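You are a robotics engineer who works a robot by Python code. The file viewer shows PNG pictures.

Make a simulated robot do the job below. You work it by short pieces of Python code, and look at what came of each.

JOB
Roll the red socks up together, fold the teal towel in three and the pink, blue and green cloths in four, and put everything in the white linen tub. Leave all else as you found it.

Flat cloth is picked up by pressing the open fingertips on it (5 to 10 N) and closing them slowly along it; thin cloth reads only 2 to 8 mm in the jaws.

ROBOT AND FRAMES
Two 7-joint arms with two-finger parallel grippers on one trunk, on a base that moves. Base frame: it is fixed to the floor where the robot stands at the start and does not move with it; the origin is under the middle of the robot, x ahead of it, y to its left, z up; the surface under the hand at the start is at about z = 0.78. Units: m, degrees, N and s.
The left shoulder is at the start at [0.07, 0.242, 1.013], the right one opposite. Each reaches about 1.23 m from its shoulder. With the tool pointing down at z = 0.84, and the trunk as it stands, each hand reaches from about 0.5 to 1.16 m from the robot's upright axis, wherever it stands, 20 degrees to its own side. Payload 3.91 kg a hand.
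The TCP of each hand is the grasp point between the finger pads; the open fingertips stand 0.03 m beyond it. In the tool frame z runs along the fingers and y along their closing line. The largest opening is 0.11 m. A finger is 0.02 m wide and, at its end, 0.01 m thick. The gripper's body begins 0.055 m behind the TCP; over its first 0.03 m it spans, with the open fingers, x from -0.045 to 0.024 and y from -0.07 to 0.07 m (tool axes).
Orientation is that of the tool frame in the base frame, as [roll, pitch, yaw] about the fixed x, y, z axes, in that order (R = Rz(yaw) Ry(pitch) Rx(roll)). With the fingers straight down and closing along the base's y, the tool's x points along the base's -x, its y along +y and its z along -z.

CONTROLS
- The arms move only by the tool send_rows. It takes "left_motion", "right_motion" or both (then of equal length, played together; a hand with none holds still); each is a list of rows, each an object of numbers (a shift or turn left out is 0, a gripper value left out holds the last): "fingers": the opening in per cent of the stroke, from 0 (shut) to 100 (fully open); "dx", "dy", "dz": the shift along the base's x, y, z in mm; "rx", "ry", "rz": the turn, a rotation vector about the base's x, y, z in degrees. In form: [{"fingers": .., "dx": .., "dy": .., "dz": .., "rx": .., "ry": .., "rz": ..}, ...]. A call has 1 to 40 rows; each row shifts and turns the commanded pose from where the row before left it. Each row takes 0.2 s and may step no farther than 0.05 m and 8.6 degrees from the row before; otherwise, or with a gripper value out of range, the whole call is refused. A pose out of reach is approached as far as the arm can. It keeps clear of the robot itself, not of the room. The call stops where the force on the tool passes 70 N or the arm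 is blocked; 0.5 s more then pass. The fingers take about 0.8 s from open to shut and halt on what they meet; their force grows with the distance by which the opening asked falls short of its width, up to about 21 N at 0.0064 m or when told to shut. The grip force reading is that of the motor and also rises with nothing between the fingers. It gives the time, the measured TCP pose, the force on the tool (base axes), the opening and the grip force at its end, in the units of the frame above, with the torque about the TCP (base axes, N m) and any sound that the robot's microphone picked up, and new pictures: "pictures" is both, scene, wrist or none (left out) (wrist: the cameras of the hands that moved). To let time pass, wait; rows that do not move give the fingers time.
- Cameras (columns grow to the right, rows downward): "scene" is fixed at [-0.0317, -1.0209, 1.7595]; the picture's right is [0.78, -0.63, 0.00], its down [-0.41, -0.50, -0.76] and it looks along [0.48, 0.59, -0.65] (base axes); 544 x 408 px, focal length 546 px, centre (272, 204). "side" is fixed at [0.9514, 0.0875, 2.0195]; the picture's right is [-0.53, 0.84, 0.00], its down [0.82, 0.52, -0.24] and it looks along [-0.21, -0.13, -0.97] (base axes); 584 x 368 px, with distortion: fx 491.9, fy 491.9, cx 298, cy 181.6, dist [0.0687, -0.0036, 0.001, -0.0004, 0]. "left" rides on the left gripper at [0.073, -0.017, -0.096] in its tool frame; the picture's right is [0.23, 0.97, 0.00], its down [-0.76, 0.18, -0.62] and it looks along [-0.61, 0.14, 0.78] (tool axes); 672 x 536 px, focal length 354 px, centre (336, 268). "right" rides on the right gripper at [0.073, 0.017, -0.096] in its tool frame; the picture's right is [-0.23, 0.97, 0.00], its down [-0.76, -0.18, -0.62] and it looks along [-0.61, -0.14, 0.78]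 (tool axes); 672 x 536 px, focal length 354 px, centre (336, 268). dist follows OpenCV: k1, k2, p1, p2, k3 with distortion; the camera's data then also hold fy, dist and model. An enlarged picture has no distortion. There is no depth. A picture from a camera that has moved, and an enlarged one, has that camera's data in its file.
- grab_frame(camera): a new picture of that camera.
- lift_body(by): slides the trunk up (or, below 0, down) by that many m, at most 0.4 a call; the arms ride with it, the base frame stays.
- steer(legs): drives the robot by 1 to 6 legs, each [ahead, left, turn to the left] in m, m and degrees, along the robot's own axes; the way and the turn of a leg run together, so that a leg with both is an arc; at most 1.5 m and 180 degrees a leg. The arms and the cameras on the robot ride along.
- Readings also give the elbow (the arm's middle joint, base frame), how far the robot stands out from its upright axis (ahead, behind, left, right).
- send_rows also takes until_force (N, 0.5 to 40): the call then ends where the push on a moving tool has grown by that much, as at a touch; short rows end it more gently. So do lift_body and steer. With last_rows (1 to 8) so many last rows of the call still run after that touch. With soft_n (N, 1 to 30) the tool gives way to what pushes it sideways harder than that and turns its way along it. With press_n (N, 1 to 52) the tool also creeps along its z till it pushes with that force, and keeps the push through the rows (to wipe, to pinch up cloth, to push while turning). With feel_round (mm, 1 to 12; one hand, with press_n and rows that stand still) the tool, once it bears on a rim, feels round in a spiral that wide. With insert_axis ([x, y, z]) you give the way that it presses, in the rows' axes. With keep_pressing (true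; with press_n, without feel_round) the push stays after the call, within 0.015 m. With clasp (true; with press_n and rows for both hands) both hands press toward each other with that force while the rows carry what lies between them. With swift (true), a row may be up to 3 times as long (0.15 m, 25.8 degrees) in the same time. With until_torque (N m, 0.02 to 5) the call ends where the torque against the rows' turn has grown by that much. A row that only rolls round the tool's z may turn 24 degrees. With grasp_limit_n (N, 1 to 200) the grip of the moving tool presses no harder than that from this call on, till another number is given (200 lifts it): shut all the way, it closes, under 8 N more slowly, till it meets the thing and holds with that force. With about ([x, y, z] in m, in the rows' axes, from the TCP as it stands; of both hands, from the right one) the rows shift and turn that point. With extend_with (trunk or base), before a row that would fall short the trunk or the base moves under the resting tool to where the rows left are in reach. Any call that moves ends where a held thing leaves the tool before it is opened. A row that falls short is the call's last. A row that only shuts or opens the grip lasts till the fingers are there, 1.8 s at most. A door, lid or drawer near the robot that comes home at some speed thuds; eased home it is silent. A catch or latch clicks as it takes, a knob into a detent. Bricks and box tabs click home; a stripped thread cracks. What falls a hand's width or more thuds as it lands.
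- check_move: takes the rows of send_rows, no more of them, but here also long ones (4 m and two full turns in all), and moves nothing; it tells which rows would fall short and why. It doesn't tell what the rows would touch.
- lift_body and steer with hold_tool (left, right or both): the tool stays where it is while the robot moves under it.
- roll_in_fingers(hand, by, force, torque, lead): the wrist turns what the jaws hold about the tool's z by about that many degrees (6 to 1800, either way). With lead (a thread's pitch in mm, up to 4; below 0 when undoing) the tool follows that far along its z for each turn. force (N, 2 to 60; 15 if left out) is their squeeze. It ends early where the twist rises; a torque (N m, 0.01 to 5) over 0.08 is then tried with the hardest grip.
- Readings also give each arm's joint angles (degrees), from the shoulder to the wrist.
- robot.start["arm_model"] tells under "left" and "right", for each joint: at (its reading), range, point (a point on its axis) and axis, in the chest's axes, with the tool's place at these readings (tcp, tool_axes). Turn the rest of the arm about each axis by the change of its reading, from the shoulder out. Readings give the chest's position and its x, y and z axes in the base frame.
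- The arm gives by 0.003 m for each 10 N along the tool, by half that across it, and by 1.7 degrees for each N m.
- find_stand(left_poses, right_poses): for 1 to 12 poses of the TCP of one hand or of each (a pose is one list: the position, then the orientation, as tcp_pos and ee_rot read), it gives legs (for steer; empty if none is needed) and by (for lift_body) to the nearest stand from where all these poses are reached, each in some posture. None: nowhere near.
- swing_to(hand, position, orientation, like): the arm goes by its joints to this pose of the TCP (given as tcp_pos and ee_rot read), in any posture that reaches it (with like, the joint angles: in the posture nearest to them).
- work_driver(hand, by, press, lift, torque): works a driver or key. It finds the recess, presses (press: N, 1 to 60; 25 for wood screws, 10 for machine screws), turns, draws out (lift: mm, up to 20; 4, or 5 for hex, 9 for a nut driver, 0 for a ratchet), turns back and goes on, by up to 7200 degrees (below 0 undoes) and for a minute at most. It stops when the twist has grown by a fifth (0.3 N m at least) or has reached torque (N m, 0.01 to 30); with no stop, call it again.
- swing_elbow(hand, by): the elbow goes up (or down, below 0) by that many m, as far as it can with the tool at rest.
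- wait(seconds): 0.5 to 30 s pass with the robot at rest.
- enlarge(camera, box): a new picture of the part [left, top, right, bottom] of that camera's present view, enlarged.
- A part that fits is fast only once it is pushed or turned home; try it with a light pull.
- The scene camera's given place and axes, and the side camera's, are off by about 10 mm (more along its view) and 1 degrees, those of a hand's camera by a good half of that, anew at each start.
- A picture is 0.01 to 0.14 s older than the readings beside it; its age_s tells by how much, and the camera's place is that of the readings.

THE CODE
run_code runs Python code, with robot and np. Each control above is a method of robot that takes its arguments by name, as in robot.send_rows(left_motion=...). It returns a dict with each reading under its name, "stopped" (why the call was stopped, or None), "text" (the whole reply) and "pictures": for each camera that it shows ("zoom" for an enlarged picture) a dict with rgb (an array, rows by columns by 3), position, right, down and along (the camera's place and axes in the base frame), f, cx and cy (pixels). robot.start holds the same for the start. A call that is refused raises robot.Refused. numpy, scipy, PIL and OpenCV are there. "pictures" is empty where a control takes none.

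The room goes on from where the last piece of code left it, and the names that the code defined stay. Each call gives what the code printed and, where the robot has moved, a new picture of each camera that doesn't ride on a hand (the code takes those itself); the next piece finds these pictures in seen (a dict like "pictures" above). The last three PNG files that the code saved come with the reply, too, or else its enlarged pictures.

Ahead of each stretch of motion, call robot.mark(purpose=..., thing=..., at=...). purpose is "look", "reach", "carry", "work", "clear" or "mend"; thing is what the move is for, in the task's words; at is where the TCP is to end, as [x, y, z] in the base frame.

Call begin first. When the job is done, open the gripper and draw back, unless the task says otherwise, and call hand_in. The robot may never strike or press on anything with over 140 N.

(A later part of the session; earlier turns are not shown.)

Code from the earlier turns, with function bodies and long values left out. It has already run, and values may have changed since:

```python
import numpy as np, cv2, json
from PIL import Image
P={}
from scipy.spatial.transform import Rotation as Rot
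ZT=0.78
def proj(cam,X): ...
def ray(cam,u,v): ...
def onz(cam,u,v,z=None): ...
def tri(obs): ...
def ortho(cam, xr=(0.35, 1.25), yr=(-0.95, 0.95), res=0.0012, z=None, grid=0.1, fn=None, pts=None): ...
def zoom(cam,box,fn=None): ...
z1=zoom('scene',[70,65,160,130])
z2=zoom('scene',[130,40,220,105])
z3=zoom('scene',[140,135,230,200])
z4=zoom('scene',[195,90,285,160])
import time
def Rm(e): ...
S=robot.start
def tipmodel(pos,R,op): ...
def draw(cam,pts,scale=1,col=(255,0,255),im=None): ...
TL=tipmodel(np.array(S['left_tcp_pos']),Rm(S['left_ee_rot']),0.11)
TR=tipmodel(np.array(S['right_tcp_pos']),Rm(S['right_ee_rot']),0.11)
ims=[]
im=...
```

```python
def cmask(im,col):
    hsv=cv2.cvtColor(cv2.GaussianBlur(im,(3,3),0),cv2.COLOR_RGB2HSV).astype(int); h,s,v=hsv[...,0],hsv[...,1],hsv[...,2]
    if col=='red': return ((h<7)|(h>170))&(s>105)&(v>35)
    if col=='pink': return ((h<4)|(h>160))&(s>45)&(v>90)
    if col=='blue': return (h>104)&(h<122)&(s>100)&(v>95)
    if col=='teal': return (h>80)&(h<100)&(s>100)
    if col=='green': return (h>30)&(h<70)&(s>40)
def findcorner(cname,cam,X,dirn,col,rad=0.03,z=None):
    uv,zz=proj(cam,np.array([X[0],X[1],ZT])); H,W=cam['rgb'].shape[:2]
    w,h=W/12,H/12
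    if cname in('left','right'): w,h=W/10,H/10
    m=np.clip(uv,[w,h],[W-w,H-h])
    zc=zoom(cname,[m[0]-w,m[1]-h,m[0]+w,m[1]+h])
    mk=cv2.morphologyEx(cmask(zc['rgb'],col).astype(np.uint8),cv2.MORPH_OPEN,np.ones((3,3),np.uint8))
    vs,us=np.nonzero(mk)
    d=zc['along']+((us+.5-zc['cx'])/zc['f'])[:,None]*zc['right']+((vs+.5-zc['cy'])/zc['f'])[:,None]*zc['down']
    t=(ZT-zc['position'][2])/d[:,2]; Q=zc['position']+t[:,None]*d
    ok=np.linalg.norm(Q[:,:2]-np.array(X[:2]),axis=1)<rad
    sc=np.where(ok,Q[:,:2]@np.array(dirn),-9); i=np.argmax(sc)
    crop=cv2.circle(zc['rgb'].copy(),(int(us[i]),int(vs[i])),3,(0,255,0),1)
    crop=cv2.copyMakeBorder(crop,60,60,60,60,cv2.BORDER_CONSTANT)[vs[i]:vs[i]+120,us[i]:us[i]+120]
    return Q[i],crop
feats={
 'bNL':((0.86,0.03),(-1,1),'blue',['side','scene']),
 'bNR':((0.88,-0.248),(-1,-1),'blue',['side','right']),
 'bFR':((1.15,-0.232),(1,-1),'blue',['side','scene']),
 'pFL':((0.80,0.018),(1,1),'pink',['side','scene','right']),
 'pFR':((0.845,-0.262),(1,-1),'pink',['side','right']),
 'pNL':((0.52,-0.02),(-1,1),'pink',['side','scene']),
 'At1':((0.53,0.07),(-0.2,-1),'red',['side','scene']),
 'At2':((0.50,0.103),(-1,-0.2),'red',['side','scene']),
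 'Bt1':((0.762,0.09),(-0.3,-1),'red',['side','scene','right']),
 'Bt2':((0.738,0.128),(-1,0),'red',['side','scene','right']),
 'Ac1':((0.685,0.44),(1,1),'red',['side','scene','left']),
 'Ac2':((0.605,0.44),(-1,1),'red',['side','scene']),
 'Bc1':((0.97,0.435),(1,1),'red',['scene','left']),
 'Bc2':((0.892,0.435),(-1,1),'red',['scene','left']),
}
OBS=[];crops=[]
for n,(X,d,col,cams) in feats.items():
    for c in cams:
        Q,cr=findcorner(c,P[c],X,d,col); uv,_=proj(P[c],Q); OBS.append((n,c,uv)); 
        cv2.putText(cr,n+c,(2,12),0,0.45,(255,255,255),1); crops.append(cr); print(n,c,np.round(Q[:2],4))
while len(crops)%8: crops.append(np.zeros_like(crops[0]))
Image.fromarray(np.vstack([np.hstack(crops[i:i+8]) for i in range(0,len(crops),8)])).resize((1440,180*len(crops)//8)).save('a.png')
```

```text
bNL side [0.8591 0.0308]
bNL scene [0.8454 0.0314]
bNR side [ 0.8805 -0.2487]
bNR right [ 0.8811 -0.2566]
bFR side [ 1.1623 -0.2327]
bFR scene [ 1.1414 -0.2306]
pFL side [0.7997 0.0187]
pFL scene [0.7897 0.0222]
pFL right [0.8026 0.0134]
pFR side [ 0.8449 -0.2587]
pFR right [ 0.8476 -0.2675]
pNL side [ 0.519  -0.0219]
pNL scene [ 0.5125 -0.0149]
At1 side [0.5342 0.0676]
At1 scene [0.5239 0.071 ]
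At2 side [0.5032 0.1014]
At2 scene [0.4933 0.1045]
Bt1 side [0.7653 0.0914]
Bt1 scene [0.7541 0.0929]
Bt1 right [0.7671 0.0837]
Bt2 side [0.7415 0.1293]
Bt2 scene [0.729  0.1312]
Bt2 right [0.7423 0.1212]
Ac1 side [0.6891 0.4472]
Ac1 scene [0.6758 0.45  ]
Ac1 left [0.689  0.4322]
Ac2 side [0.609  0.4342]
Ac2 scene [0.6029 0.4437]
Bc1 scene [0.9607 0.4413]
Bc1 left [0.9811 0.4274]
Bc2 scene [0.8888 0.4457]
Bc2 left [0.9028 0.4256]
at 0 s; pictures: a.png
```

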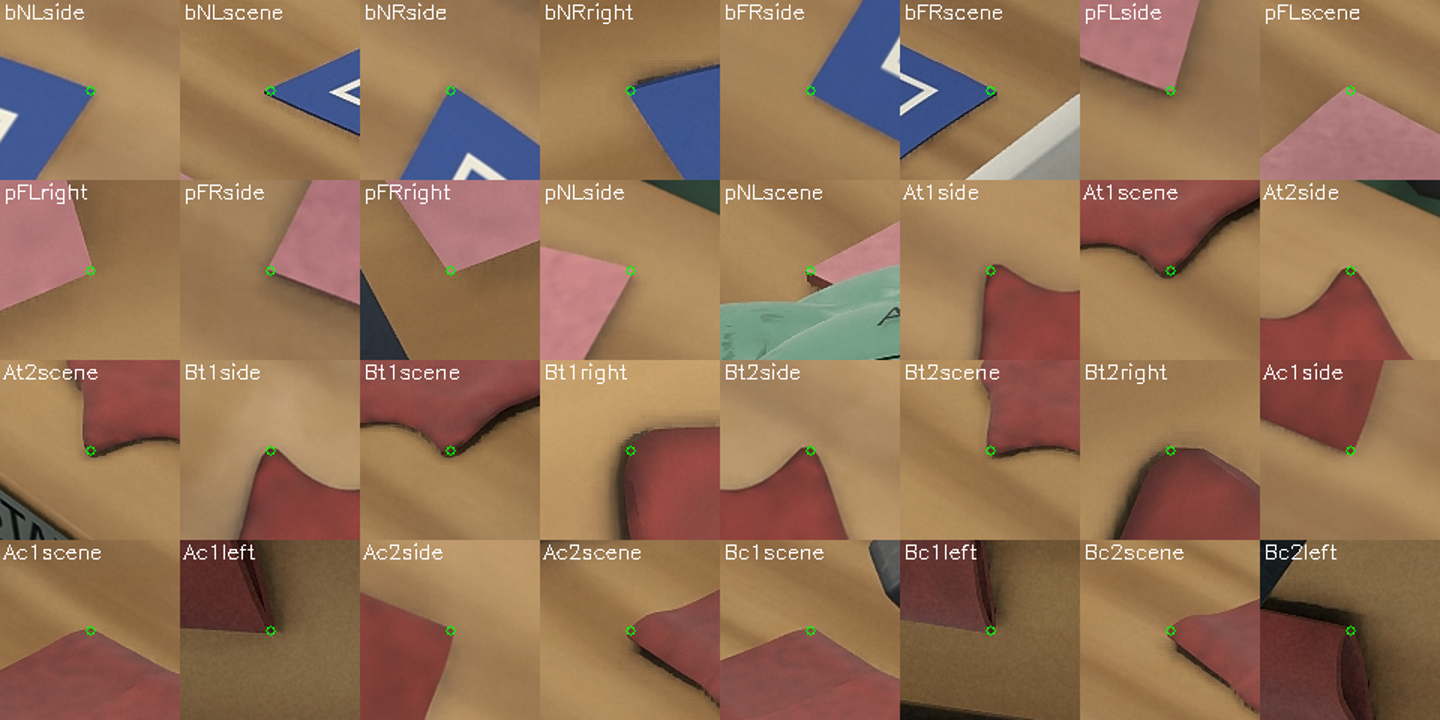

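```python
from scipy.optimize import least_squares
def toolpose(r,h): return np.array(r[h+'_tcp_pos']),Rm(r[h+'_ee_rot'])
CORR={c:np.zeros(6) for c in ('left','right','scene','side')}
def fix(cam,c,corr=None):
    # correction in the camera's own axes: shift (m), rotation vector (rad)
    k=CORR[c] if corr is None else corr
    return k
def applyc(cam,k,base=None):
    b=cam if base is None else base
    A=np.stack([b['right'],b['down'],b['along']],1)
    Rw=Rot.from_rotvec(A@k[3:]).as_matrix()
    o=dict(cam); o['position']=cam['position']+A@k[:3]
    for n in('right','down','along'): o[n]=Rw@cam[n]
    return o
KN=[] # known 3D points: cam name, raw cam, X, uv, sigma
def addk(c,X,off,s): KN.append((c,P[c],X,proj(P[c],X)[0]+np.array(off),s))
k=5.956
addk('left',TL[0],np.array([329-423,419-425])/k,1.0); addk('left',TL[2],np.array([315-417,148-150])/k,1.0)
addk('left',TL[4],np.array([836-885,372-371])/k,1.0); addk('left',TL[6],np.array([948-1006,151-148])/k,1.0)
addk('right',TR[0],np.array([457-461,916-904])/k,1.0); addk('right',TR[2],np.array([344-339,699-680])/k,1.0)
addk('right',TR[4],np.array([921-927,976-963])/k,1.0); addk('right',TR[6],np.array([926-931,715-685])/k,1.0)
addk('scene',TL.mean(0),np.array([-24.2,-1])/6,0.3); addk('scene',TR.mean(0),np.array([-21,-1.2])/6,0.3)
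addk('side',TR[4:].mean(0),np.array([10,13])/5.47,0.5); addk('side',TL[:4].mean(0),np.array([21,13])/5.47,0.8)
FO=[(n,c,P[c],uv) for n,c,uv in OBS]
FH={n:{'b':0.002,'p':0.004,'A':0.004,'B':0.004}[n[0]] for n in feats}
FX={n:np.array(feats[n][0],float) for n in feats}
def bundle(zfix=None):
    global ZT
    cs=list(CORR); names=list(FX)
    def res(p):
        K={c:p[6*i:6*i+6] for i,c in enumerate(cs)}; zt=p[24]; r=[]
        for c in cs:
            s=np.array([.008,.008,.012,.012,.012,.012]) if c in('scene','side') else np.array([.004,.004,.004,.007,.007,.007])
            r+=list(K[c]/s)
        r.append((zt-(0.78 if zfix is None else zfix))/(0.01 if zfix is None else 0.0005))
        for c,cam,X,uv,s in KN: r+=list((proj(applyc(cam,K[c]),X)[0]-uv)/s)
        for n,c,cam,uv in FO:
            i=names.index(n); X=np.array([p[25+2*i],p[26+2*i],zt+FH[n]])
            q,zz=proj(applyc(cam,K[c]),X); r+=list((q-uv)*zz/cam['f']/0.0013)
        return np.array(r)
    p0=np.concatenate([np.concatenate([CORR[c] for c in cs]),[ZT]]+[FX[n] for n in names])
    o=least_squares(res,p0,x_scale=0.01,loss='soft_l1')
    for i,c in enumerate(cs): CORR[c]=o.x[6*i:6*i+6]; print(c,np.round(CORR[c][:3]*1000,1),np.round(np.degrees(CORR[c][3:]),2))
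    ZT=o.x[24]; print('ZT',ZT,'rms',np.sqrt(np.mean(o.fun**2)),'max',np.abs(o.fun).max())
    for i,n in enumerate(names): FX[n]=o.x[25+2*i:27+2*i]
bundle()
for n in FX: print(n,np.round(FX[n],4))
RAW={}
def grab(c):
    p=robot.grab_frame(camera=c)['pictures'][c]; RAW[c]=p; return applyc(p,CORR[c])
def zoomc(c,box,fn=None):
    raw=robot.grab_frame(camera=c)['pictures'][c]
    z=zoom(c,box,fn); return applyc(z,CORR[c],raw)
print(robot.check_move.__doc__)
```

```text
left [ 5.  -0.2  3. ] [ 0.07 -0.03  0.08]
right [-0.3  0.2 -0.6] [ 0.54  0.13 -0.04]
scene [-7.4  6.9 -3.6] [ 0.25  0.7  -0.16]
side [-5.2 -1.1  5.1] [0.19 0.08 0.07]
ZT 0.7777988162603647 rms 0.5529460865232612 max 2.4364582269753545
bNL [0.8562 0.0244]
bNR [ 0.8769 -0.2543]
bFR [ 1.1572 -0.2379]
pFL [0.7979 0.0131]
pFR [ 0.8421 -0.2639]
pNL [ 0.5178 -0.027 ]
At1 [0.5319 0.0614]
At2 [0.5012 0.0949]
Bt1 [0.7631 0.0843]
Bt2 [0.7386 0.1221]
Ac1 [0.6871 0.4394]
Ac2 [0.609  0.4266]
Bc1 [0.9747 0.4342]
Bc2 [0.8985 0.4331]
None
at 0 s; pictures: none, as the robot has not moved
```

```python
from scipy.interpolate import PchipInterpolator
from scipy.spatial.transform import Slerp
ST={'r':robot.start}
R0=Rm([180,0,180])
def Rz(a): return Rot.from_euler('z',a,degrees=True).as_matrix()
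def Rax(ax,a): ax=np.array(ax,float); return Rot.from_rotvec(np.radians(a)*ax/np.linalg.norm(ax)).as_matrix()
def az(a): return np.array([np.cos(np.radians(a)),np.sin(np.radians(a)),0.])
def ori(yaw,lean=0,toward=0):
    # tool down, turned by yaw; the hand's body leans by 'lean' degrees toward azimuth 'toward'
    return Rax(np.cross([0,0,1],az(toward)),lean)@Rz(yaw)@R0
def tip2tcp(tip,R): return np.array(tip,float)-0.03*R[:,2]
def pose(h): return toolpose(ST['r'],h)
def tip(h): p,R=pose(h); return p+0.03*R[:,2]
FING={'left':100.,'right':100.}
def eul(R): return Rot.from_matrix(R).as_euler('xyz',degrees=True).tolist()
def W(tipp,R,f=None): return (tip2tcp(tipp,R),R,f)
def mkrows(left=None,right=None,v=0.04,w=7.5,start=None,ease=True,minrows=1,ff=25):
    H={h:x for h,x in (('left',left),('right',right)) if x is not None}
    n=len(next(iter(H.values()))); D={}
    seg=np.zeros(n)
    for h,wp in H.items():
        assert len(wp)==n
        p0,Rs,f0=(*pose(h),FING[h]) if start is None else start[h]
        ps=[p0];Rl=[Rs];fs=[f0]
        for q in wp:
            if q is None: q=(ps[-1],Rl[-1],None)
            ps.append(np.array(q[0],float));Rl.append(q[1]);fs.append(fs[-1] if q[2] is None else q[2])
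        D[h]=(np.array(ps),Rot.from_matrix(np.array(Rl)),np.array(fs,float))
        for i in range(n):
            a=np.degrees((D[h][1][i+1]*D[h][1][i].inv()).magnitude())
            seg[i]=max(seg[i],np.linalg.norm(ps[i+1]-ps[i])/v,a/w,abs(fs[i+1]-fs[i])/ff,0.05)
    s=np.concatenate([[0],np.cumsum(seg)]); L=s[-1]
    N=max(minrows,int(np.ceil(L+(1.5 if ease and L>1 else 0))))
    while True:
        wt=np.ones(N)
        if ease and N>=3: wt[0]=wt[-1]=0.45
        if ease and N>=6: wt[1]=wt[-2]=0.8
        t=np.concatenate([[0],np.cumsum(wt)])/wt.sum()*L; t[-1]=L; t=np.clip(t,0,L)
        out={};ok=True
        for h,(ps,Rr,fs) in D.items():
            pp=PchipInterpolator(s,ps)(t); rr=Slerp(s,Rr)(t); f=np.interp(t,s,fs); rows=[]
            for i in range(N):
                d=(pp[i+1]-pp[i])*1000; rv=np.degrees((rr[i+1]*rr[i].inv()).as_rotvec())
                if np.linalg.norm(d)>49 or np.linalg.norm(rv)>8.5: ok=False
                row=dict(dx=d[0],dy=d[1],dz=d[2],rx=rv[0],ry=rv[1],rz=rv[2])
                if abs(f[i+1]-f[i])>1e-6: row['fingers']=float(np.clip(f[i+1],0,100))
                rows.append({k:round(float(x),3) for k,x in row.items()})
            out[h+'_motion']=rows
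        if ok: return out
        N+=1
def show(r=None,hs=('left','right')):
    r=r or ST['r']
    print('t',r.get('time'),'stopped',r.get('stopped'))
    for h in hs:
        p,R=toolpose(r,h)
        print(' ',h,'tip',np.round(p+0.03*R[:,2],4).tolist(),'rot',r[h+'_ee_rot'],'F',r[h+'_contact_force'],'op',r[h+'_opening'],'g',r[h+'_grip_force'],'q',r[h+'_joint angles'])
def upd(r):
    ST['r']={**ST['r'],**r}; return r
def send(rows,verbose=True,**kw):
    N=len(next(iter(rows.values()))); t0=time.time()
    k=int(np.ceil(N/40)); cuts=np.linspace(0,N,k+1).astype(int)
    for a,b in zip(cuts[:-1],cuts[1:]):
        part={m:x[a:b] for m,x in rows.items()}
        r=upd(robot.send_rows(**part,**kw))
        for m,x in part.items():
            for row in x:
                if 'fingers' in row: FING[m[:-7]]=row['fingers']
        if r['stopped']: break
    if verbose:
        print('rows',N,'wall %.0fs'%(time.time()-t0)); show(r,[m[:-7] for m in rows])
        extra=[l for l in r['text'].split('\n') if not l.startswith(('left_','right_','time','trunk travel','robot x','stands out','chest'))]
        if extra: print('  ',extra)
    return r
def go(left=None,right=None,v=0.04,w=7.5,ease=True,minrows=1,ff=25,verbose=True,**kw):
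    return send(mkrows(left,right,v,w,ease=ease,minrows=minrows,ff=ff),verbose,**kw)
def chk(left=None,right=None):
    rows=mkrows(left,right,v=0.045,w=8,ease=False)
    N=len(next(iter(rows.values())))
    if N>40:
        # merge rows
        m=int(np.ceil(N/40))
        for k in rows:
            o=[]
            for i in range(0,N,m):
                g=rows[k][i:i+m]; rr=Rot.identity()
                for x in g: rr=Rot.from_rotvec(np.radians([x['rx'],x['ry'],x['rz']]))*rr
                rv=np.degrees(rr.as_rotvec()); o.append(dict(dx=sum(x['dx'] for x in g),dy=sum(x['dy'] for x in g),dz=sum(x['dz'] for x in g),rx=rv[0],ry=rv[1],rz=rv[2]))
            rows[k]=o
    r=robot.check_move(**rows); print('check',N,r['text']); return r
def mark(purpose,thing,at): robot.mark(purpose=purpose,thing=thing,at=[round(float(x),4) for x in at])
AM=robot.start['arm_model']
def fk(h,q,chest=None):
    m=AM[h]; T=np.eye(4); pts=[]
    for i in range(7):
        Rj=Rax(m['axis'][i],q[i]-m['at'][i]); p=np.array(m['point'][i]); A=np.eye(4); A[:3,:3]=Rj; A[:3,3]=p-Rj@p
        pts.append(T[:3,:3]@p+T[:3,3]); T=T@A
    p=T[:3,:3]@np.array(m['tcp'])+T[:3,3]; R=T[:3,:3]@np.array(m['tool_axes']).T
    cp,C=(np.array(ST['r']['chest position']),np.array(ST['r']['chest axes']).T) if chest is None else chest
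    return cp+C@p,C@R,[cp+C@x for x in pts]
def ik(h,p,R,q0=None,chest=None,wq=0.002):
    q0=np.array(ST['r'][h+'_joint angles'] if q0 is None else q0,float); rg=np.array(AM[h]['range'])
    def res(q):
        a,B,_=fk(h,q,chest); return np.concatenate([(a-p)*100,Rot.from_matrix(B@R.T).as_rotvec()*20,(q-q0)*wq])
    o=least_squares(res,np.clip(q0,rg[:,0]+3.1,rg[:,1]-3.1),bounds=(rg[:,0]+3,rg[:,1]-3))
    return o.x,np.linalg.norm(o.fun[:6])
for h in('left','right'):
    a,B,pts=fk(h,S[h+'_joint angles']); print(h,np.round(a,4),np.round(eul(B),1),np.round(pts[3],3))
Bc=np.array([0.9366,0.403]);Bt=np.array([0.783,0.127]);Ac=np.array([0.653,0.403]);At=np.array([0.546,0.105])
chk(left=[W([*Bc,0.86],ori(0)),W([*Bc,0.78],ori(0)),W([*Bc,0.92],ori(0)),W([*Ac,0.79],ori(9))],
    right=[W([*Bt,0.86],ori(-53)),W([*Bt,0.78],ori(-53)),W([*Bt,0.92],ori(-53)),W([*At,0.79],ori(-44))])
C={c:grab(c) for c in('side','scene')}
ortho(C['side'],xr=(0.42,1.08),yr=(-0.05,0.55),res=0.0006,z=ZT+0.004,grid=0.05,fn='a.png',pts=[Bc,Bt,Ac,At])
for name,cen,a in (('A toe',At,45),('A heel',[0.67,0.25],70),('A cuff',Ac,98),('B toe',Bt,37),('B cuff',Bc,90)):
  for h in ('left','right'):
    for dz in (0,0.25):
        ch=(np.array(S['chest position'])+[0,0,dz],np.array(S['chest axes']).T); s=''
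        q=None
        for lean in (0,-55,0,60):
            R=ori(a-90,lean,a); q,e=ik(h,tip2tcp([*cen,0.80],R),R,q,ch); 
            if lean: s+=' | %.2f '%e+str(np.round(q).astype(int).tolist())
        print(name,h,dz,s)
```

```text
left [0.6431 0.5999 1.0244] [179.9   0.4 180. ] [0.181 0.764 1.108]
right [ 0.7226 -0.1075  1.0262] [ 179.9    0.4 -179.9] [ 0.497 -0.549  1.146]
check 35 every row is in reach
A toe left 0  | 0.00 [118, 13, -127, 138, 72, -103, 75] | 0.00 [84, 54, -95, 115, 144, -72, 2]
A toe left 0.25  | 0.00 [89, 13, -134, 124, 48, -109, 79] | 0.00 [60, 49, -91, 103, 129, -70, -9]
A toe right 0  | 0.00 [77, 33, -91, 141, -154, 69, -19] | 0.00 [104, -1, -117, 91, -39, 112, -53]
A toe right 0.25  | 1.62 [-12, -3, -25, 126, -161, 66, -116] | 0.00 [79, -1, -116, 78, -61, 112, -53]
A heel left 0  | 0.00 [119, 27, -135, 122, 75, -102, 67] | 0.00 [91, 64, -103, 104, 150, -67, 0]
A heel left 0.25  | 0.00 [95, 23, -138, 110, 61, -98, 76] | 0.00 [64, 58, -92, 92, 141, -64, -13]
A heel right 0  | 0.00 [73, 22, -82, 113, -125, 46, -64] | 4.19 [108, -20, -125, 66, -53, 112, -88]
A heel right 0.25  | 0.00 [54, 21, -86, 102, -139, 34, -72] | 4.30 [81, -20, -121, 53, -77, 112, -87]
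A cuff left 0  | 0.00 [121, 40, -141, 116, 84, -107, 73] | 0.00 [109, 82, -122, 109, 151, -54, 5]
A cuff left 0.25  | 0.00 [98, 34, -143, 105, 74, -96, 82] | 0.00 [67, 74, -102, 97, 156, -46, -18]
A cuff right 0  | 0.00 [74, 6, -81, 93, -90, 45, -110] | 11.19 [97, -20, -103, 71, -92, 112, -104]
A cuff right 0.25  | 0.00 [58, 5, -87, 81, -91, 37, -127] | 11.52 [68, -20, -99, 63, -125, 112, -109]
B toe left 0  | 0.00 [112, 24, -126, 116, 53, -92, 42] | 0.00 [82, 36, -88, 75, 143, -100, -11]
B toe left 0.25  | 0.00 [92, 19, -132, 104, 38, -89, 51] | 0.00 [65, 29, -84, 61, 129, -98, -24]
B toe right 0  | 0.00 [77, 29, -86, 114, -146, 58, -31] | 3.52 [108, -16, -144, 53, -28, 112, -83]
B toe right 0.25  | 0.74 [36, 21, -60, 102, -161, 52, -60] | 2.77 [82, -19, -144, 31, -42, 112, -86]
B cuff left 0  | 0.00 [111, 24, -140, 75, 80, -95, 44] | 0.00 [84, 50, -92, 59, 151, -78, -2]
B cuff left 0.25  | 0.00 [92, 18, -142, 62, 77, -85, 50] | 0.00 [65, 40, -83, 41, 146, -79, -17]
B cuff right 0  | 0.00 [75, -8, -68, 46, -78, 56, -141] | 17.27 [86, -20, -90, 46, -131, 108, -132]
B cuff right 0.25  | 0.10 [63, -20, -51, 18, -88, 55, -169] | 19.27 [69, -20, -90, 41, -143, 95, -128]
at 0 s; pictures: scene, side, a.png
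```

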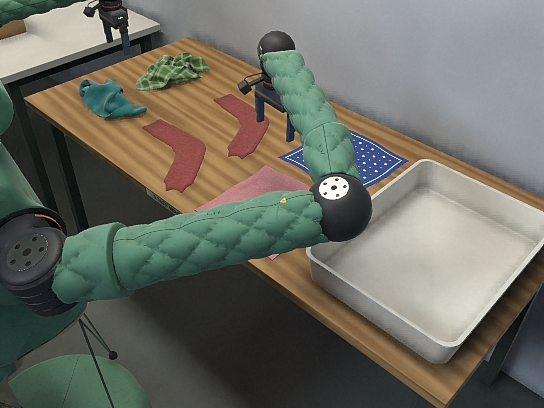

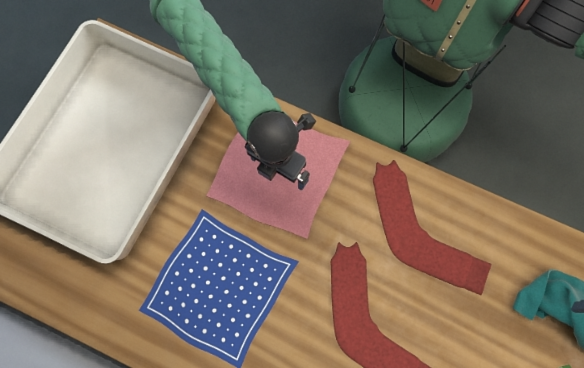

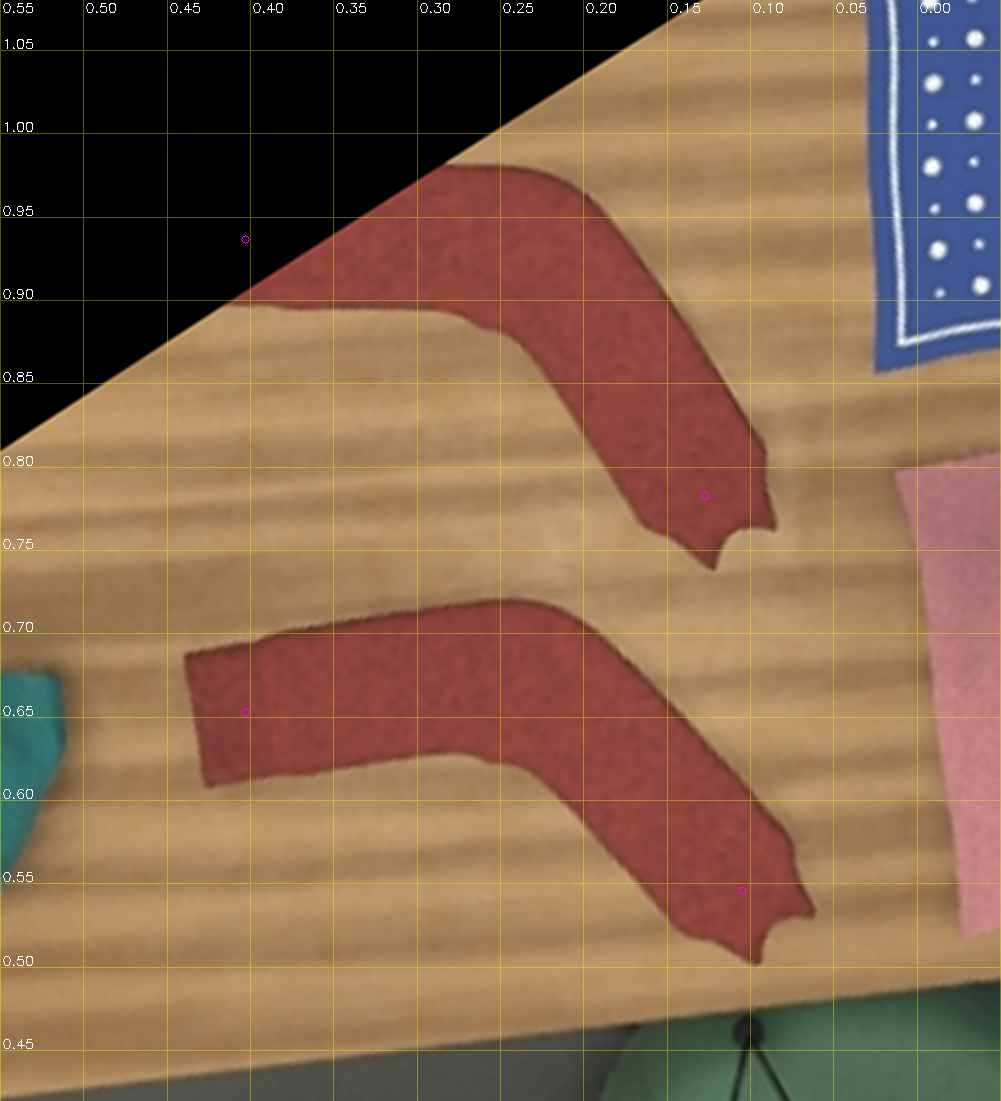

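```python
Bc=np.array([0.9366,0.400]);Bt=np.array([0.787,0.130]);Ac=np.array([0.6535,0.400]);At=np.array([0.5495,0.1085])
mark('reach','far red sock',[*Bc,ZT+0.035])
r=go(left=[W([Bc[0]-0.02,Bc[1]+0.015,0.875],ori(0),36),W([*Bc,ZT+0.022],ori(0),32)],
     right=[W([Bt[0]-0.005,Bt[1]-0.015,0.875],ori(-50),36),W([*Bt,ZT+0.022],ori(-53),32)])
def hands(fn='h.png',hs=('left','right')):
    ims=[]
    for h in hs:
        C[h]=grab(h); ims.append(C[h]['rgb'][::-1,::-1])
    Image.fromarray(np.hstack(ims)).save(fn)
hands()
```

```text
rows 13 wall 3s
t 4.4 stopped None
  left tip [0.9349, 0.3992, 0.8019] rot [179.9, 0.1, 180.0] F [-0.2, 0.0, 0.0] op 0.0344 g 0.0 q [110.2, 42.4, -122.6, 75.8, 108.8, -75.7, 26.9]
  right tip [0.7861, 0.1288, 0.8012] rot [-180.0, -0.1, 127.3] F [0.0, -0.3, -0.1] op 0.0359 g 0.0 q [99.0, 14.1, -100.1, 88.8, -81.5, 82.0, -53.9]
   ["left joints allow a turn about the tool's z of: [200.0, -150.0]", "right joints allow a turn about the tool's z of: [230.0, -110.0]"]
at 4 s; pictures: scene, side, h.png
```

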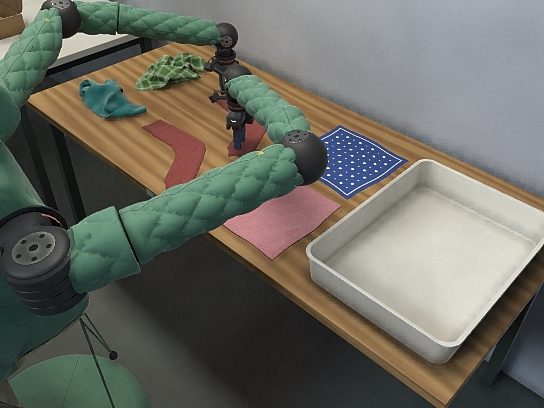

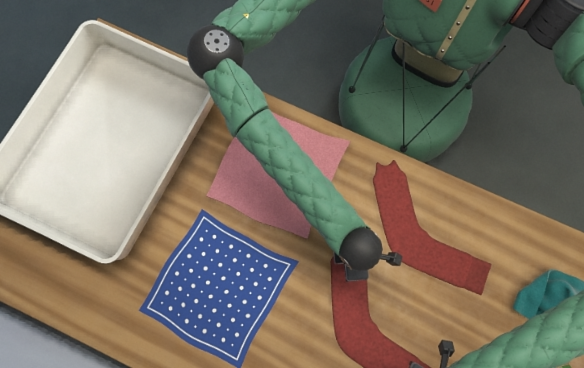

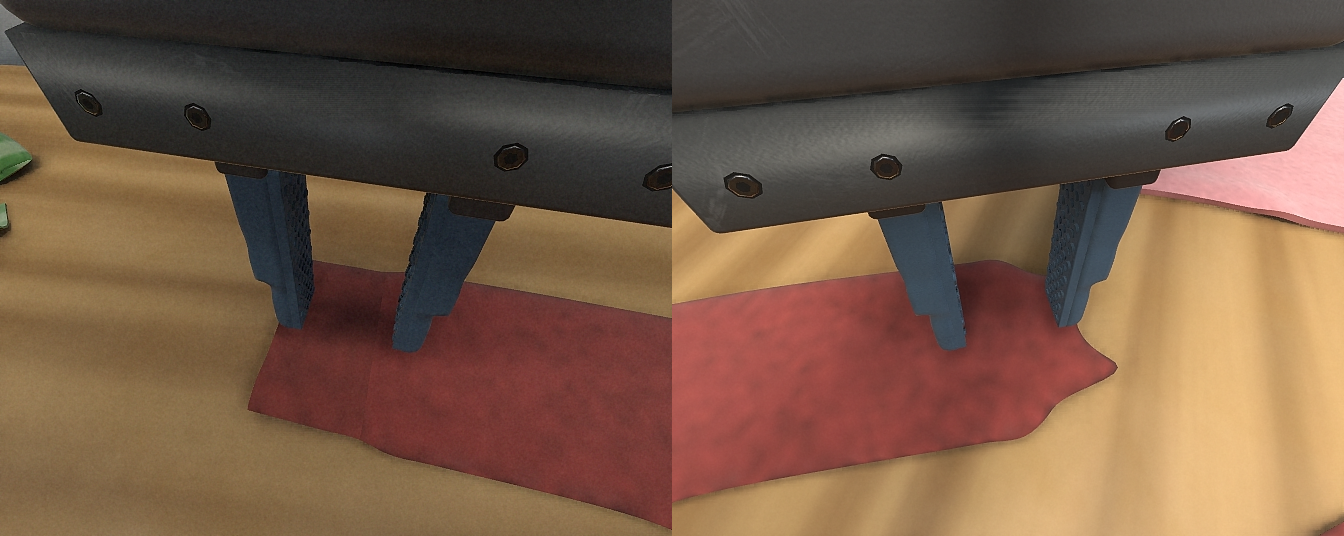

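```python
mark('reach','far red sock',[*Bc,ZT+0.033])
def both(rows,hs=('left','right')): return {h+'_motion':[dict(x) for x in rows] for h in hs}
r=send(both([dict(dz=-6),dict(dz=-4),dict(dz=0),dict(dz=0),dict(dz=0),dict(dz=0)]),press_n=7)
hands('h0.png')
```

```text
rows 6 wall 6s
t 6.1 stopped None
  left tip [0.9354, 0.3991, 0.7827] rot [179.9, 0.2, 179.9] F [-0.3, -0.8, 7.7] op 0.0344 g 0.1 q [108.6, 42.4, -122.3, 75.5, 108.1, -74.6, 26.9]
  right tip [0.7862, 0.1293, 0.7822] rot [179.7, -0.1, 126.9] F [-0.6, -0.7, 7.9] op 0.034 g 0.0 q [97.8, 13.9, -100.7, 88.7, -82.7, 80.9, -53.4]
   ["left joints allow a turn about the tool's z of: [200.0, -150.0]", "right joints allow a turn about the tool's z of: [230.0, -110.0]"]
at 7 s; pictures: scene, side, h0.png
```

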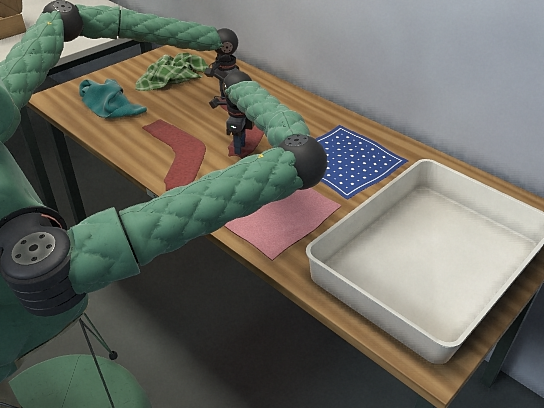

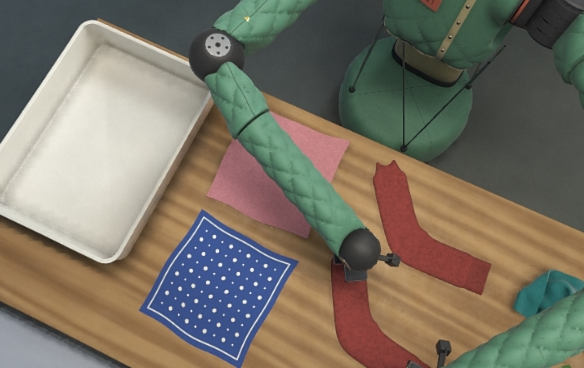

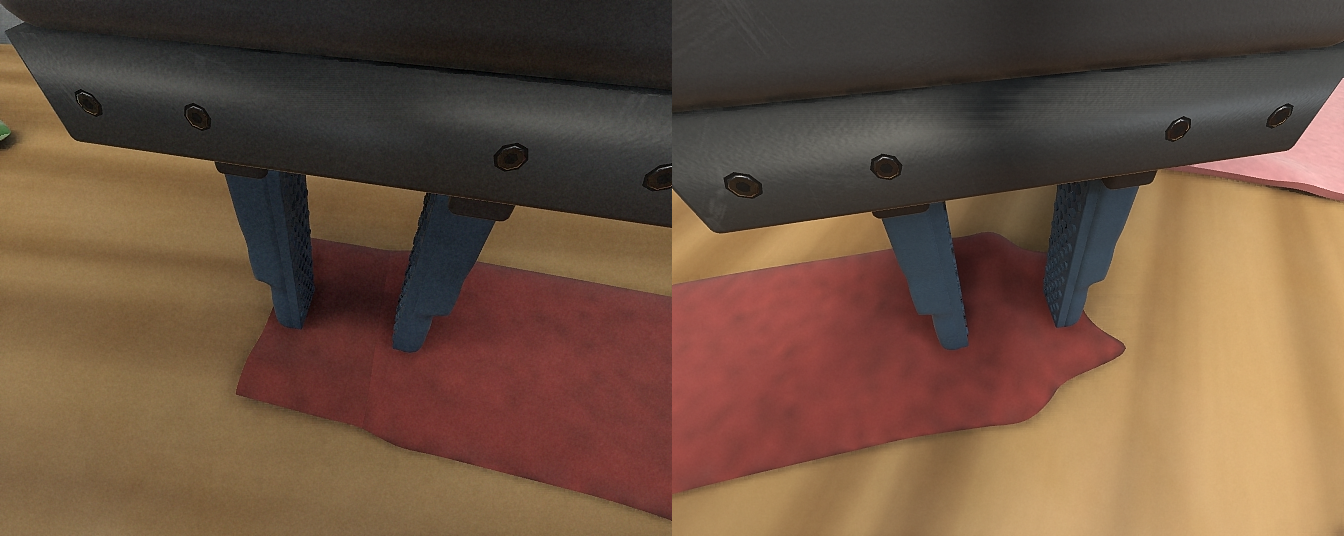

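```python
mark('reach','far red sock',[*Bc,ZT+0.034])
def closerows(f0,shift=(0,0),n=6,hold=2):
    rows=[dict(fingers=float(f0*(1-(i+1)/n)),dx=float(shift[0]*1000/n),dy=float(shift[1]*1000/n)) for i in range(n)]
    return rows+[dict(fingers=0.) for i in range(hold)]
r=send({'left_motion':closerows(32,(0,-0.011)),'right_motion':closerows(32,0.011*az(37)[:2])},press_n=7)
hands('h0.png')
```

```text
rows 8 wall 12s
t 9.0 stopped None
  left tip [0.9354, 0.3896, 0.7828] rot [179.9, 0.3, 180.0] F [-0.2, 1.2, 6.1] op 0.0056 g 3.4 q [108.5, 42.0, -121.9, 75.9, 107.8, -74.6, 27.9]
  right tip [0.7947, 0.1355, 0.7823] rot [179.9, 0.1, 127.1] F [-1.5, 0.1, 7.6] op 0.0022 g 21.1 q [97.7, 13.0, -100.6, 86.9, -82.6, 81.3, -54.4]
   ["left joints allow a turn about the tool's z of: [200.0, -150.0]", "right joints allow a turn about the tool's z of: [230.0, -110.0]"]
at 9 s; pictures: scene, side, h0.png
```

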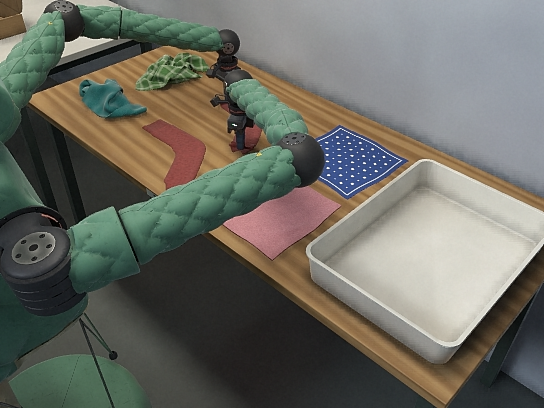

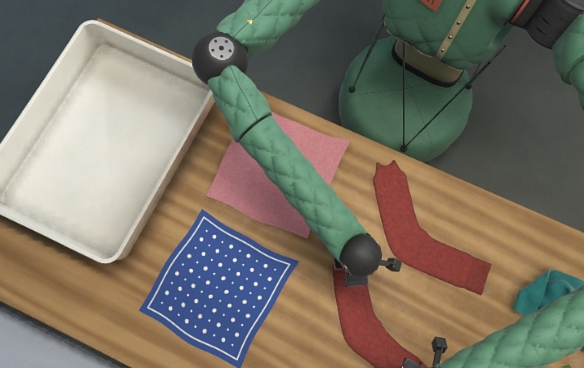

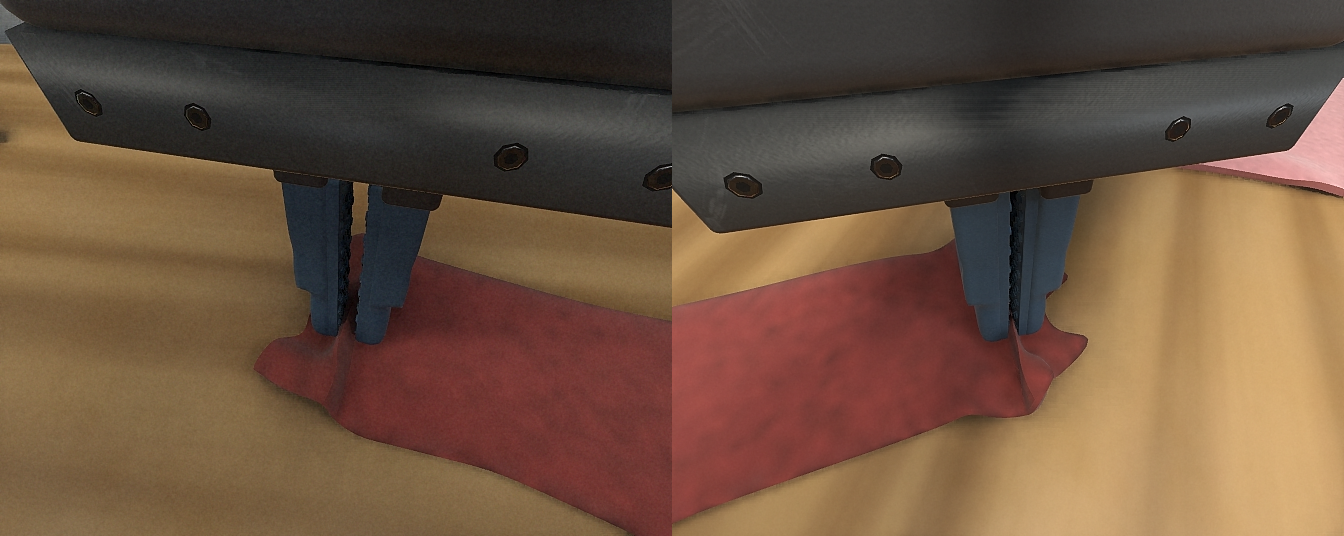

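```python
print(ST['r']['left_opening'],ST['r']['left_grip_force'])
r=robot.grab_frame(camera='left'); print(r['text'])
pl,pr=tip('left'),tip('right')
Lt=np.array([0.655,0.3895]); Rt=np.array([0.5575,0.116])
print(np.linalg.norm(pl-pr),np.linalg.norm(Lt-Rt))
mark('carry','far red sock',[0.74,0.38,0.93])
def mix(a,b,t): return np.array(a[:2])*(1-t)+np.array(b[:2])*t
r=go(left=[W([*mix(pl,Lt,0.03),0.83],ori(0)),W([*mix(pl,Lt,0.3),0.895],ori(3)),W([*mix(pl,Lt,0.66),0.90],ori(6))],
     right=[W([*mix(pr,Rt,0.03),0.83],ori(-53)),W([*mix(pr,Rt,0.3),0.895],ori(-50)),W([*mix(pr,Rt,0.66),0.90],ori(-47))],v=0.025)
hands('h0.png')
z=zoomc('scene',[130,90,290,210],'z.png')
```

```text
0.0056 3.4
taken
0.290413388256508 0.2903592602277393
rows 12 wall 13s
t 12.0 stopped None
  left tip [0.7503, 0.3885, 0.8971] rot [-179.9, -0.2, -174.1] F [-0.3, -0.2, -0.9] op 0.0056 g 3.1 q [124.8, 57.7, -123.2, 104.7, 106.3, -82.7, 46.7]
  right tip [0.6379, 0.1226, 0.8967] rot [-179.6, -0.2, 132.7] F [0.2, 0.0, -0.1] op 0.0022 g 21.3 q [105.5, 18.3, -94.8, 107.6, -76.0, 85.8, -44.6]
   ["left joints allow a turn about the tool's z of: [220.0, -130.0]", "right joints allow a turn about the tool's z of: [260.0, -120.0]"]
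at 12 s; pictures: scene, side, h0.png, z.png
```

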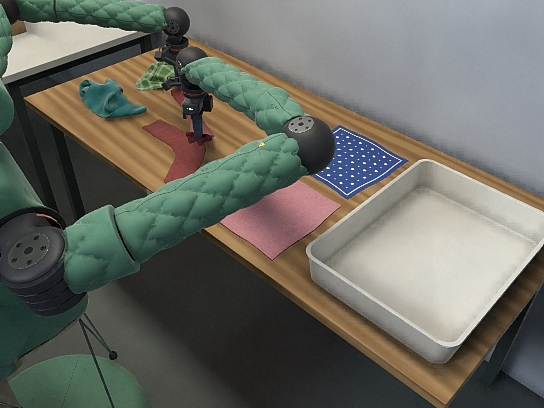

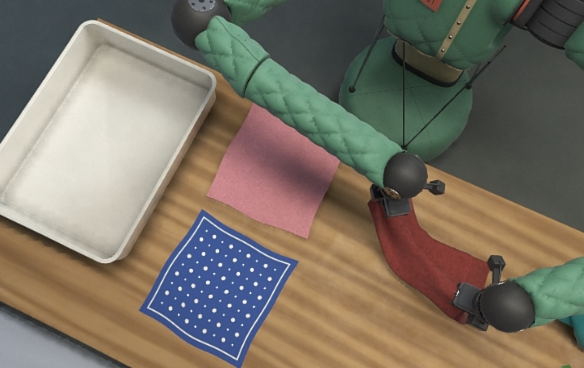

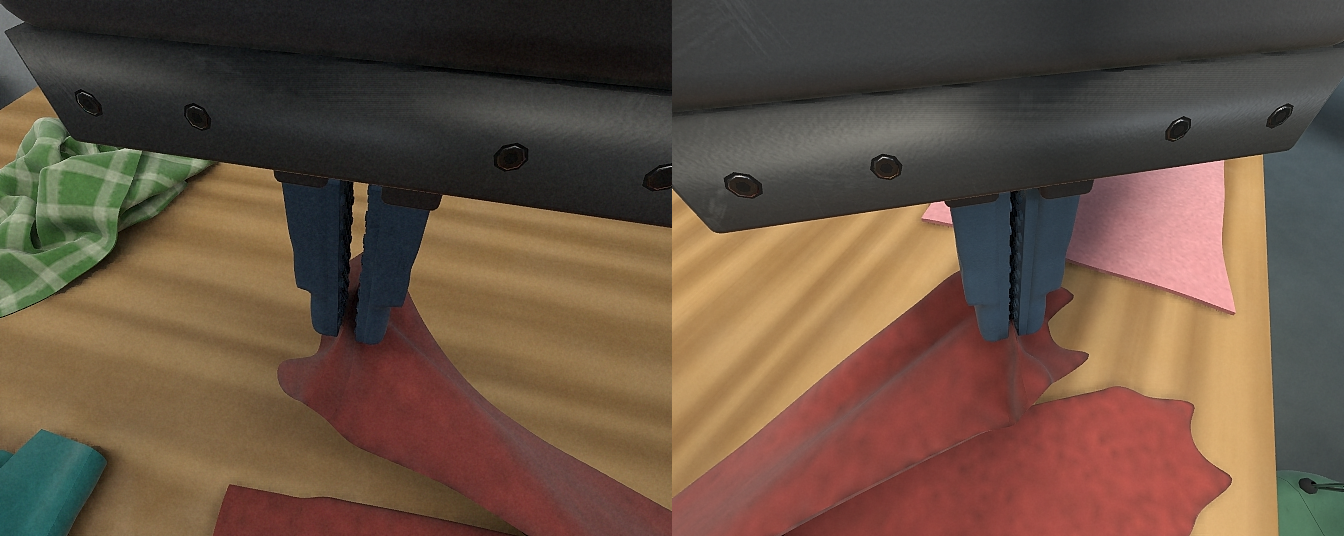

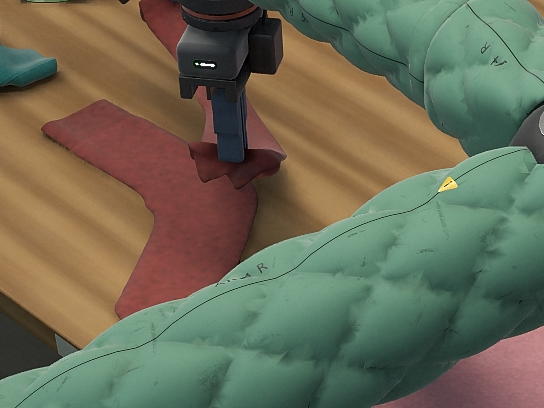

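```python
pl,pr=tip('left'),tip('right')
mark('carry','far red sock',[*Lt,0.822])
r=go(left=[W([*mix(pl,Lt,0.36),0.865],ori(7)),W([*mix(pl,Lt,0.8),0.822],ori(8.5)),W([*Lt,0.792],ori(9))],
     right=[W([*mix(pr,Rt,0.36),0.865],ori(-46)),W([*mix(pr,Rt,0.8),0.822],ori(-44.5)),W([*Rt,0.792],ori(-44))],v=0.02)
hands('h0.png')
def sideortho(xr,yr,fn,z=None,pts=None,grid=0.05,res=None,cam='side'):
    cam0=grab(cam); z=ZT+0.004 if z is None else z
    cs=np.array([[x,y,z] for x in xr for y in yr]); uv,_=proj(cam0,cs); H,Wd=cam0['rgb'].shape[:2]
    lo=np.clip(uv.min(0)-3,0,[Wd-10,H-10]); hi=np.clip(uv.max(0)+3,10,[Wd,H])
    zc=applyc(zoom(cam,[*lo,*hi]),CORR[cam],RAW[cam]); C[cam+'z']=zc
    res=res or max(xr[1]-xr[0],yr[1]-yr[0])/900
    return ortho(zc,xr,yr,res,z,grid,fn,pts)
sideortho((0.45,0.8),(0.0,0.5),'a.png');
```

```text
rows 9 wall 14s
t 14.7 stopped None
  left tip [0.6549, 0.3891, 0.7917] rot [-179.7, -0.2, -170.8] F [0.0, -0.1, 0.4] op 0.0056 g 3.4 q [118.5, 66.9, -123.2, 118.8, 96.2, -78.8, 57.3]
  right tip [0.5579, 0.1156, 0.7928] rot [179.9, 0.2, 136.0] F [0.3, 0.1, -0.2] op 0.0022 g 20.6 q [100.8, 18.5, -99.8, 118.6, -84.6, 79.6, -37.2]
   ["left joints allow a turn about the tool's z of: [220.0, -110.0]", "right joints allow a turn about the tool's z of: [210.0, -130.0]"]
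at 15 s; pictures: scene, side, h0.png, a.png
```

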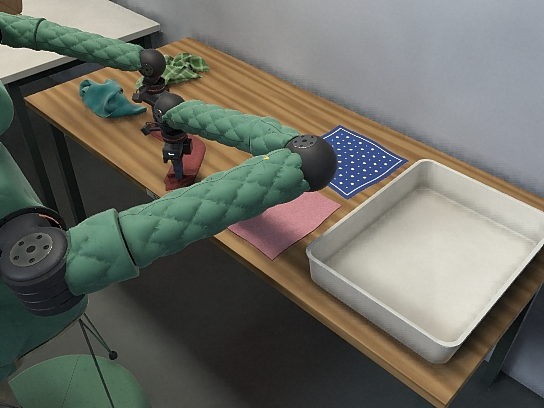

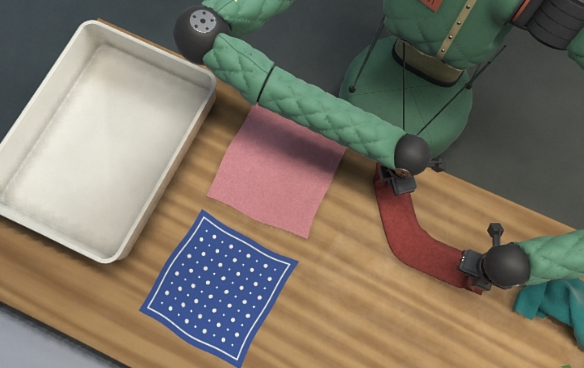

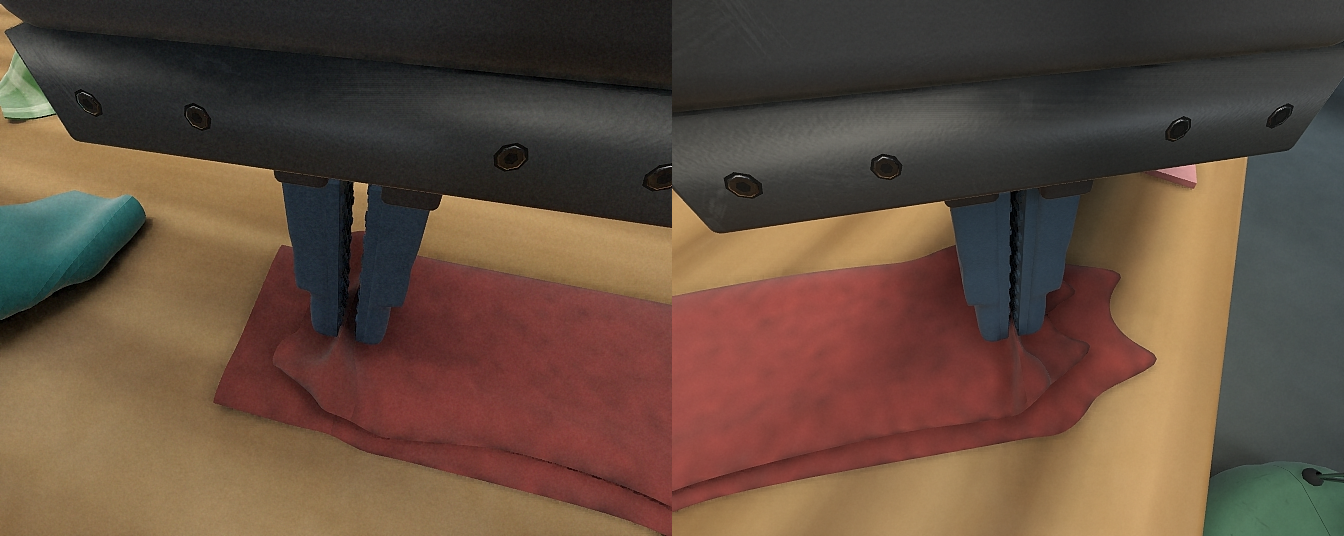

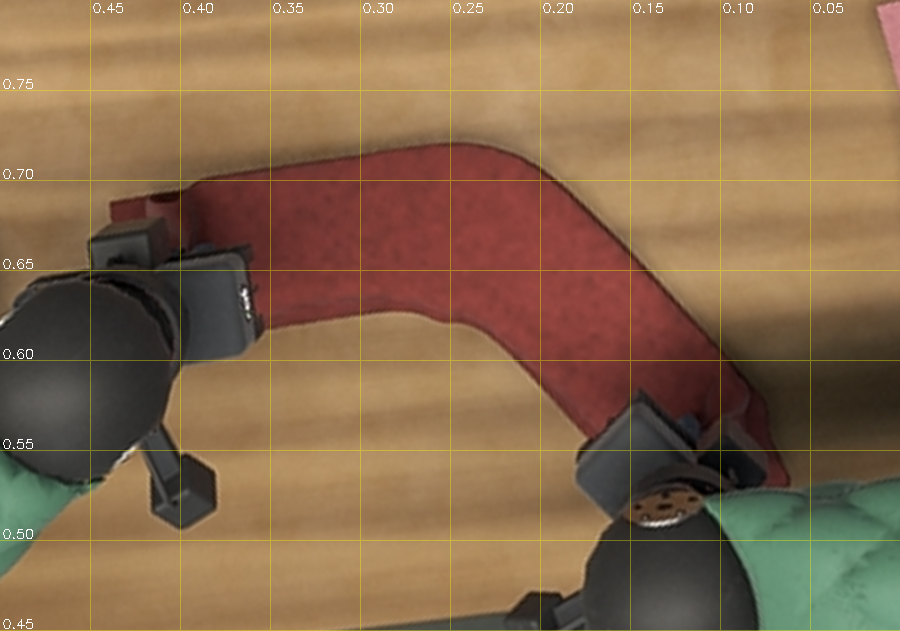

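```python
pl,pr=tip('left'),tip('right')
mark('clear','far red sock',[pl[0],pl[1]+0.012,0.818])
ul=az(99); ur=-az(46)
def openrows(f1,shift,dz,n=4):
    return [dict(fingers=float(12+(f1-12)*i/(n-1)),dx=float(shift[0]*1000/n),dy=float(shift[1]*1000/n),dz=(dz*1000/2 if i<2 else 0)) for i in range(n)]+[dict(dz=0)]
r=send({'left_motion':openrows(32,0.013*ul,-0.004),'right_motion':openrows(32,0.014*ur,-0.005)})
A0=42.; O=np.array([0.526,0.087,ZT])
def SW(s,h,th,f=None,a=None,o=None,lat=0.):
    a=A0 if a is None else a; o=O if o is None else o
    return W(o+s*az(a)+lat*az(a+90)+[0,0,h],ori(a-90,th,a),f)
def cfront(sf,hf,th,w):
    t=np.radians(th); return sf-w/2*np.cos(t), hf+w/2*np.sin(t)
s,h=cfront(0.044,0.035,-8,0.052)
pl,pr=tip('left'),tip('right')
mark('reach','red socks',SW(s,h,-8)[0])
r=go(left=[W([pl[0],pl[1],0.825],ori(9)),W([0.63,0.33,0.87],ori(-10),40),W([0.57,0.17,0.86],ori(-40,-5,42),47),SW(s,h,-8,47)],
     right=[W([pr[0],pr[1],0.825],ori(-44)),W([0.585,0.03,0.89],ori(-35)),W([0.65,-0.12,0.94],ori(-15)),W([0.68,-0.17,0.96],ori(-8))])
hands('h0.png')
z=zoomc('scene',[130,110,250,210],'z.png')
```

```text
rows 5 wall 11s
t 16.0 stopped None
  left tip [0.6527, 0.402, 0.788] rot [180.0, 0.0, -170.8] F [0.1, -0.4, 0.2] op 0.0352 g 0.1 q [118.4, 68.2, -123.2, 118.8, 95.4, -79.1, 56.3]
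  right tip [0.5482, 0.1059, 0.7875] rot [179.6, 0.1, 136.0] F [0.3, -0.1, -0.1] op 0.0355 g 0.0 q [100.5, 19.5, -100.1, 120.6, -85.6, 79.1, -36.2]
   ["left joints allow a turn about the tool's z of: [220.0, -110.0]", "right joints allow a turn about the tool's z of: [210.0, -130.0]"]
rows 12 wall 8s
t 19.6 stopped None
  left tip [0.5399, 0.0992, 0.8083] rot [172.1, -0.1, 132.0] F [-0.2, 0.2, 0.1] op 0.05 g 0.0 q [116.9, 38.1, -115.8, 135.0, 93.0, -75.1, 44.4]
  right tip [0.6804, -0.1701, 0.9593] rot [-179.9, -0.2, 172.3] F [0.1, -0.2, -0.2] op 0.0355 g 0.1 q [107.1, 47.1, -91.2, 114.1, -75.1, 95.5, -104.8]
   ["left joints allow a turn about the tool's z of: [210.0, -130.0]", "right joints allow a turn about the tool's z of: [290.0, -70.0]"]
at 20 s; pictures: scene, side, h0.png, z.png
```

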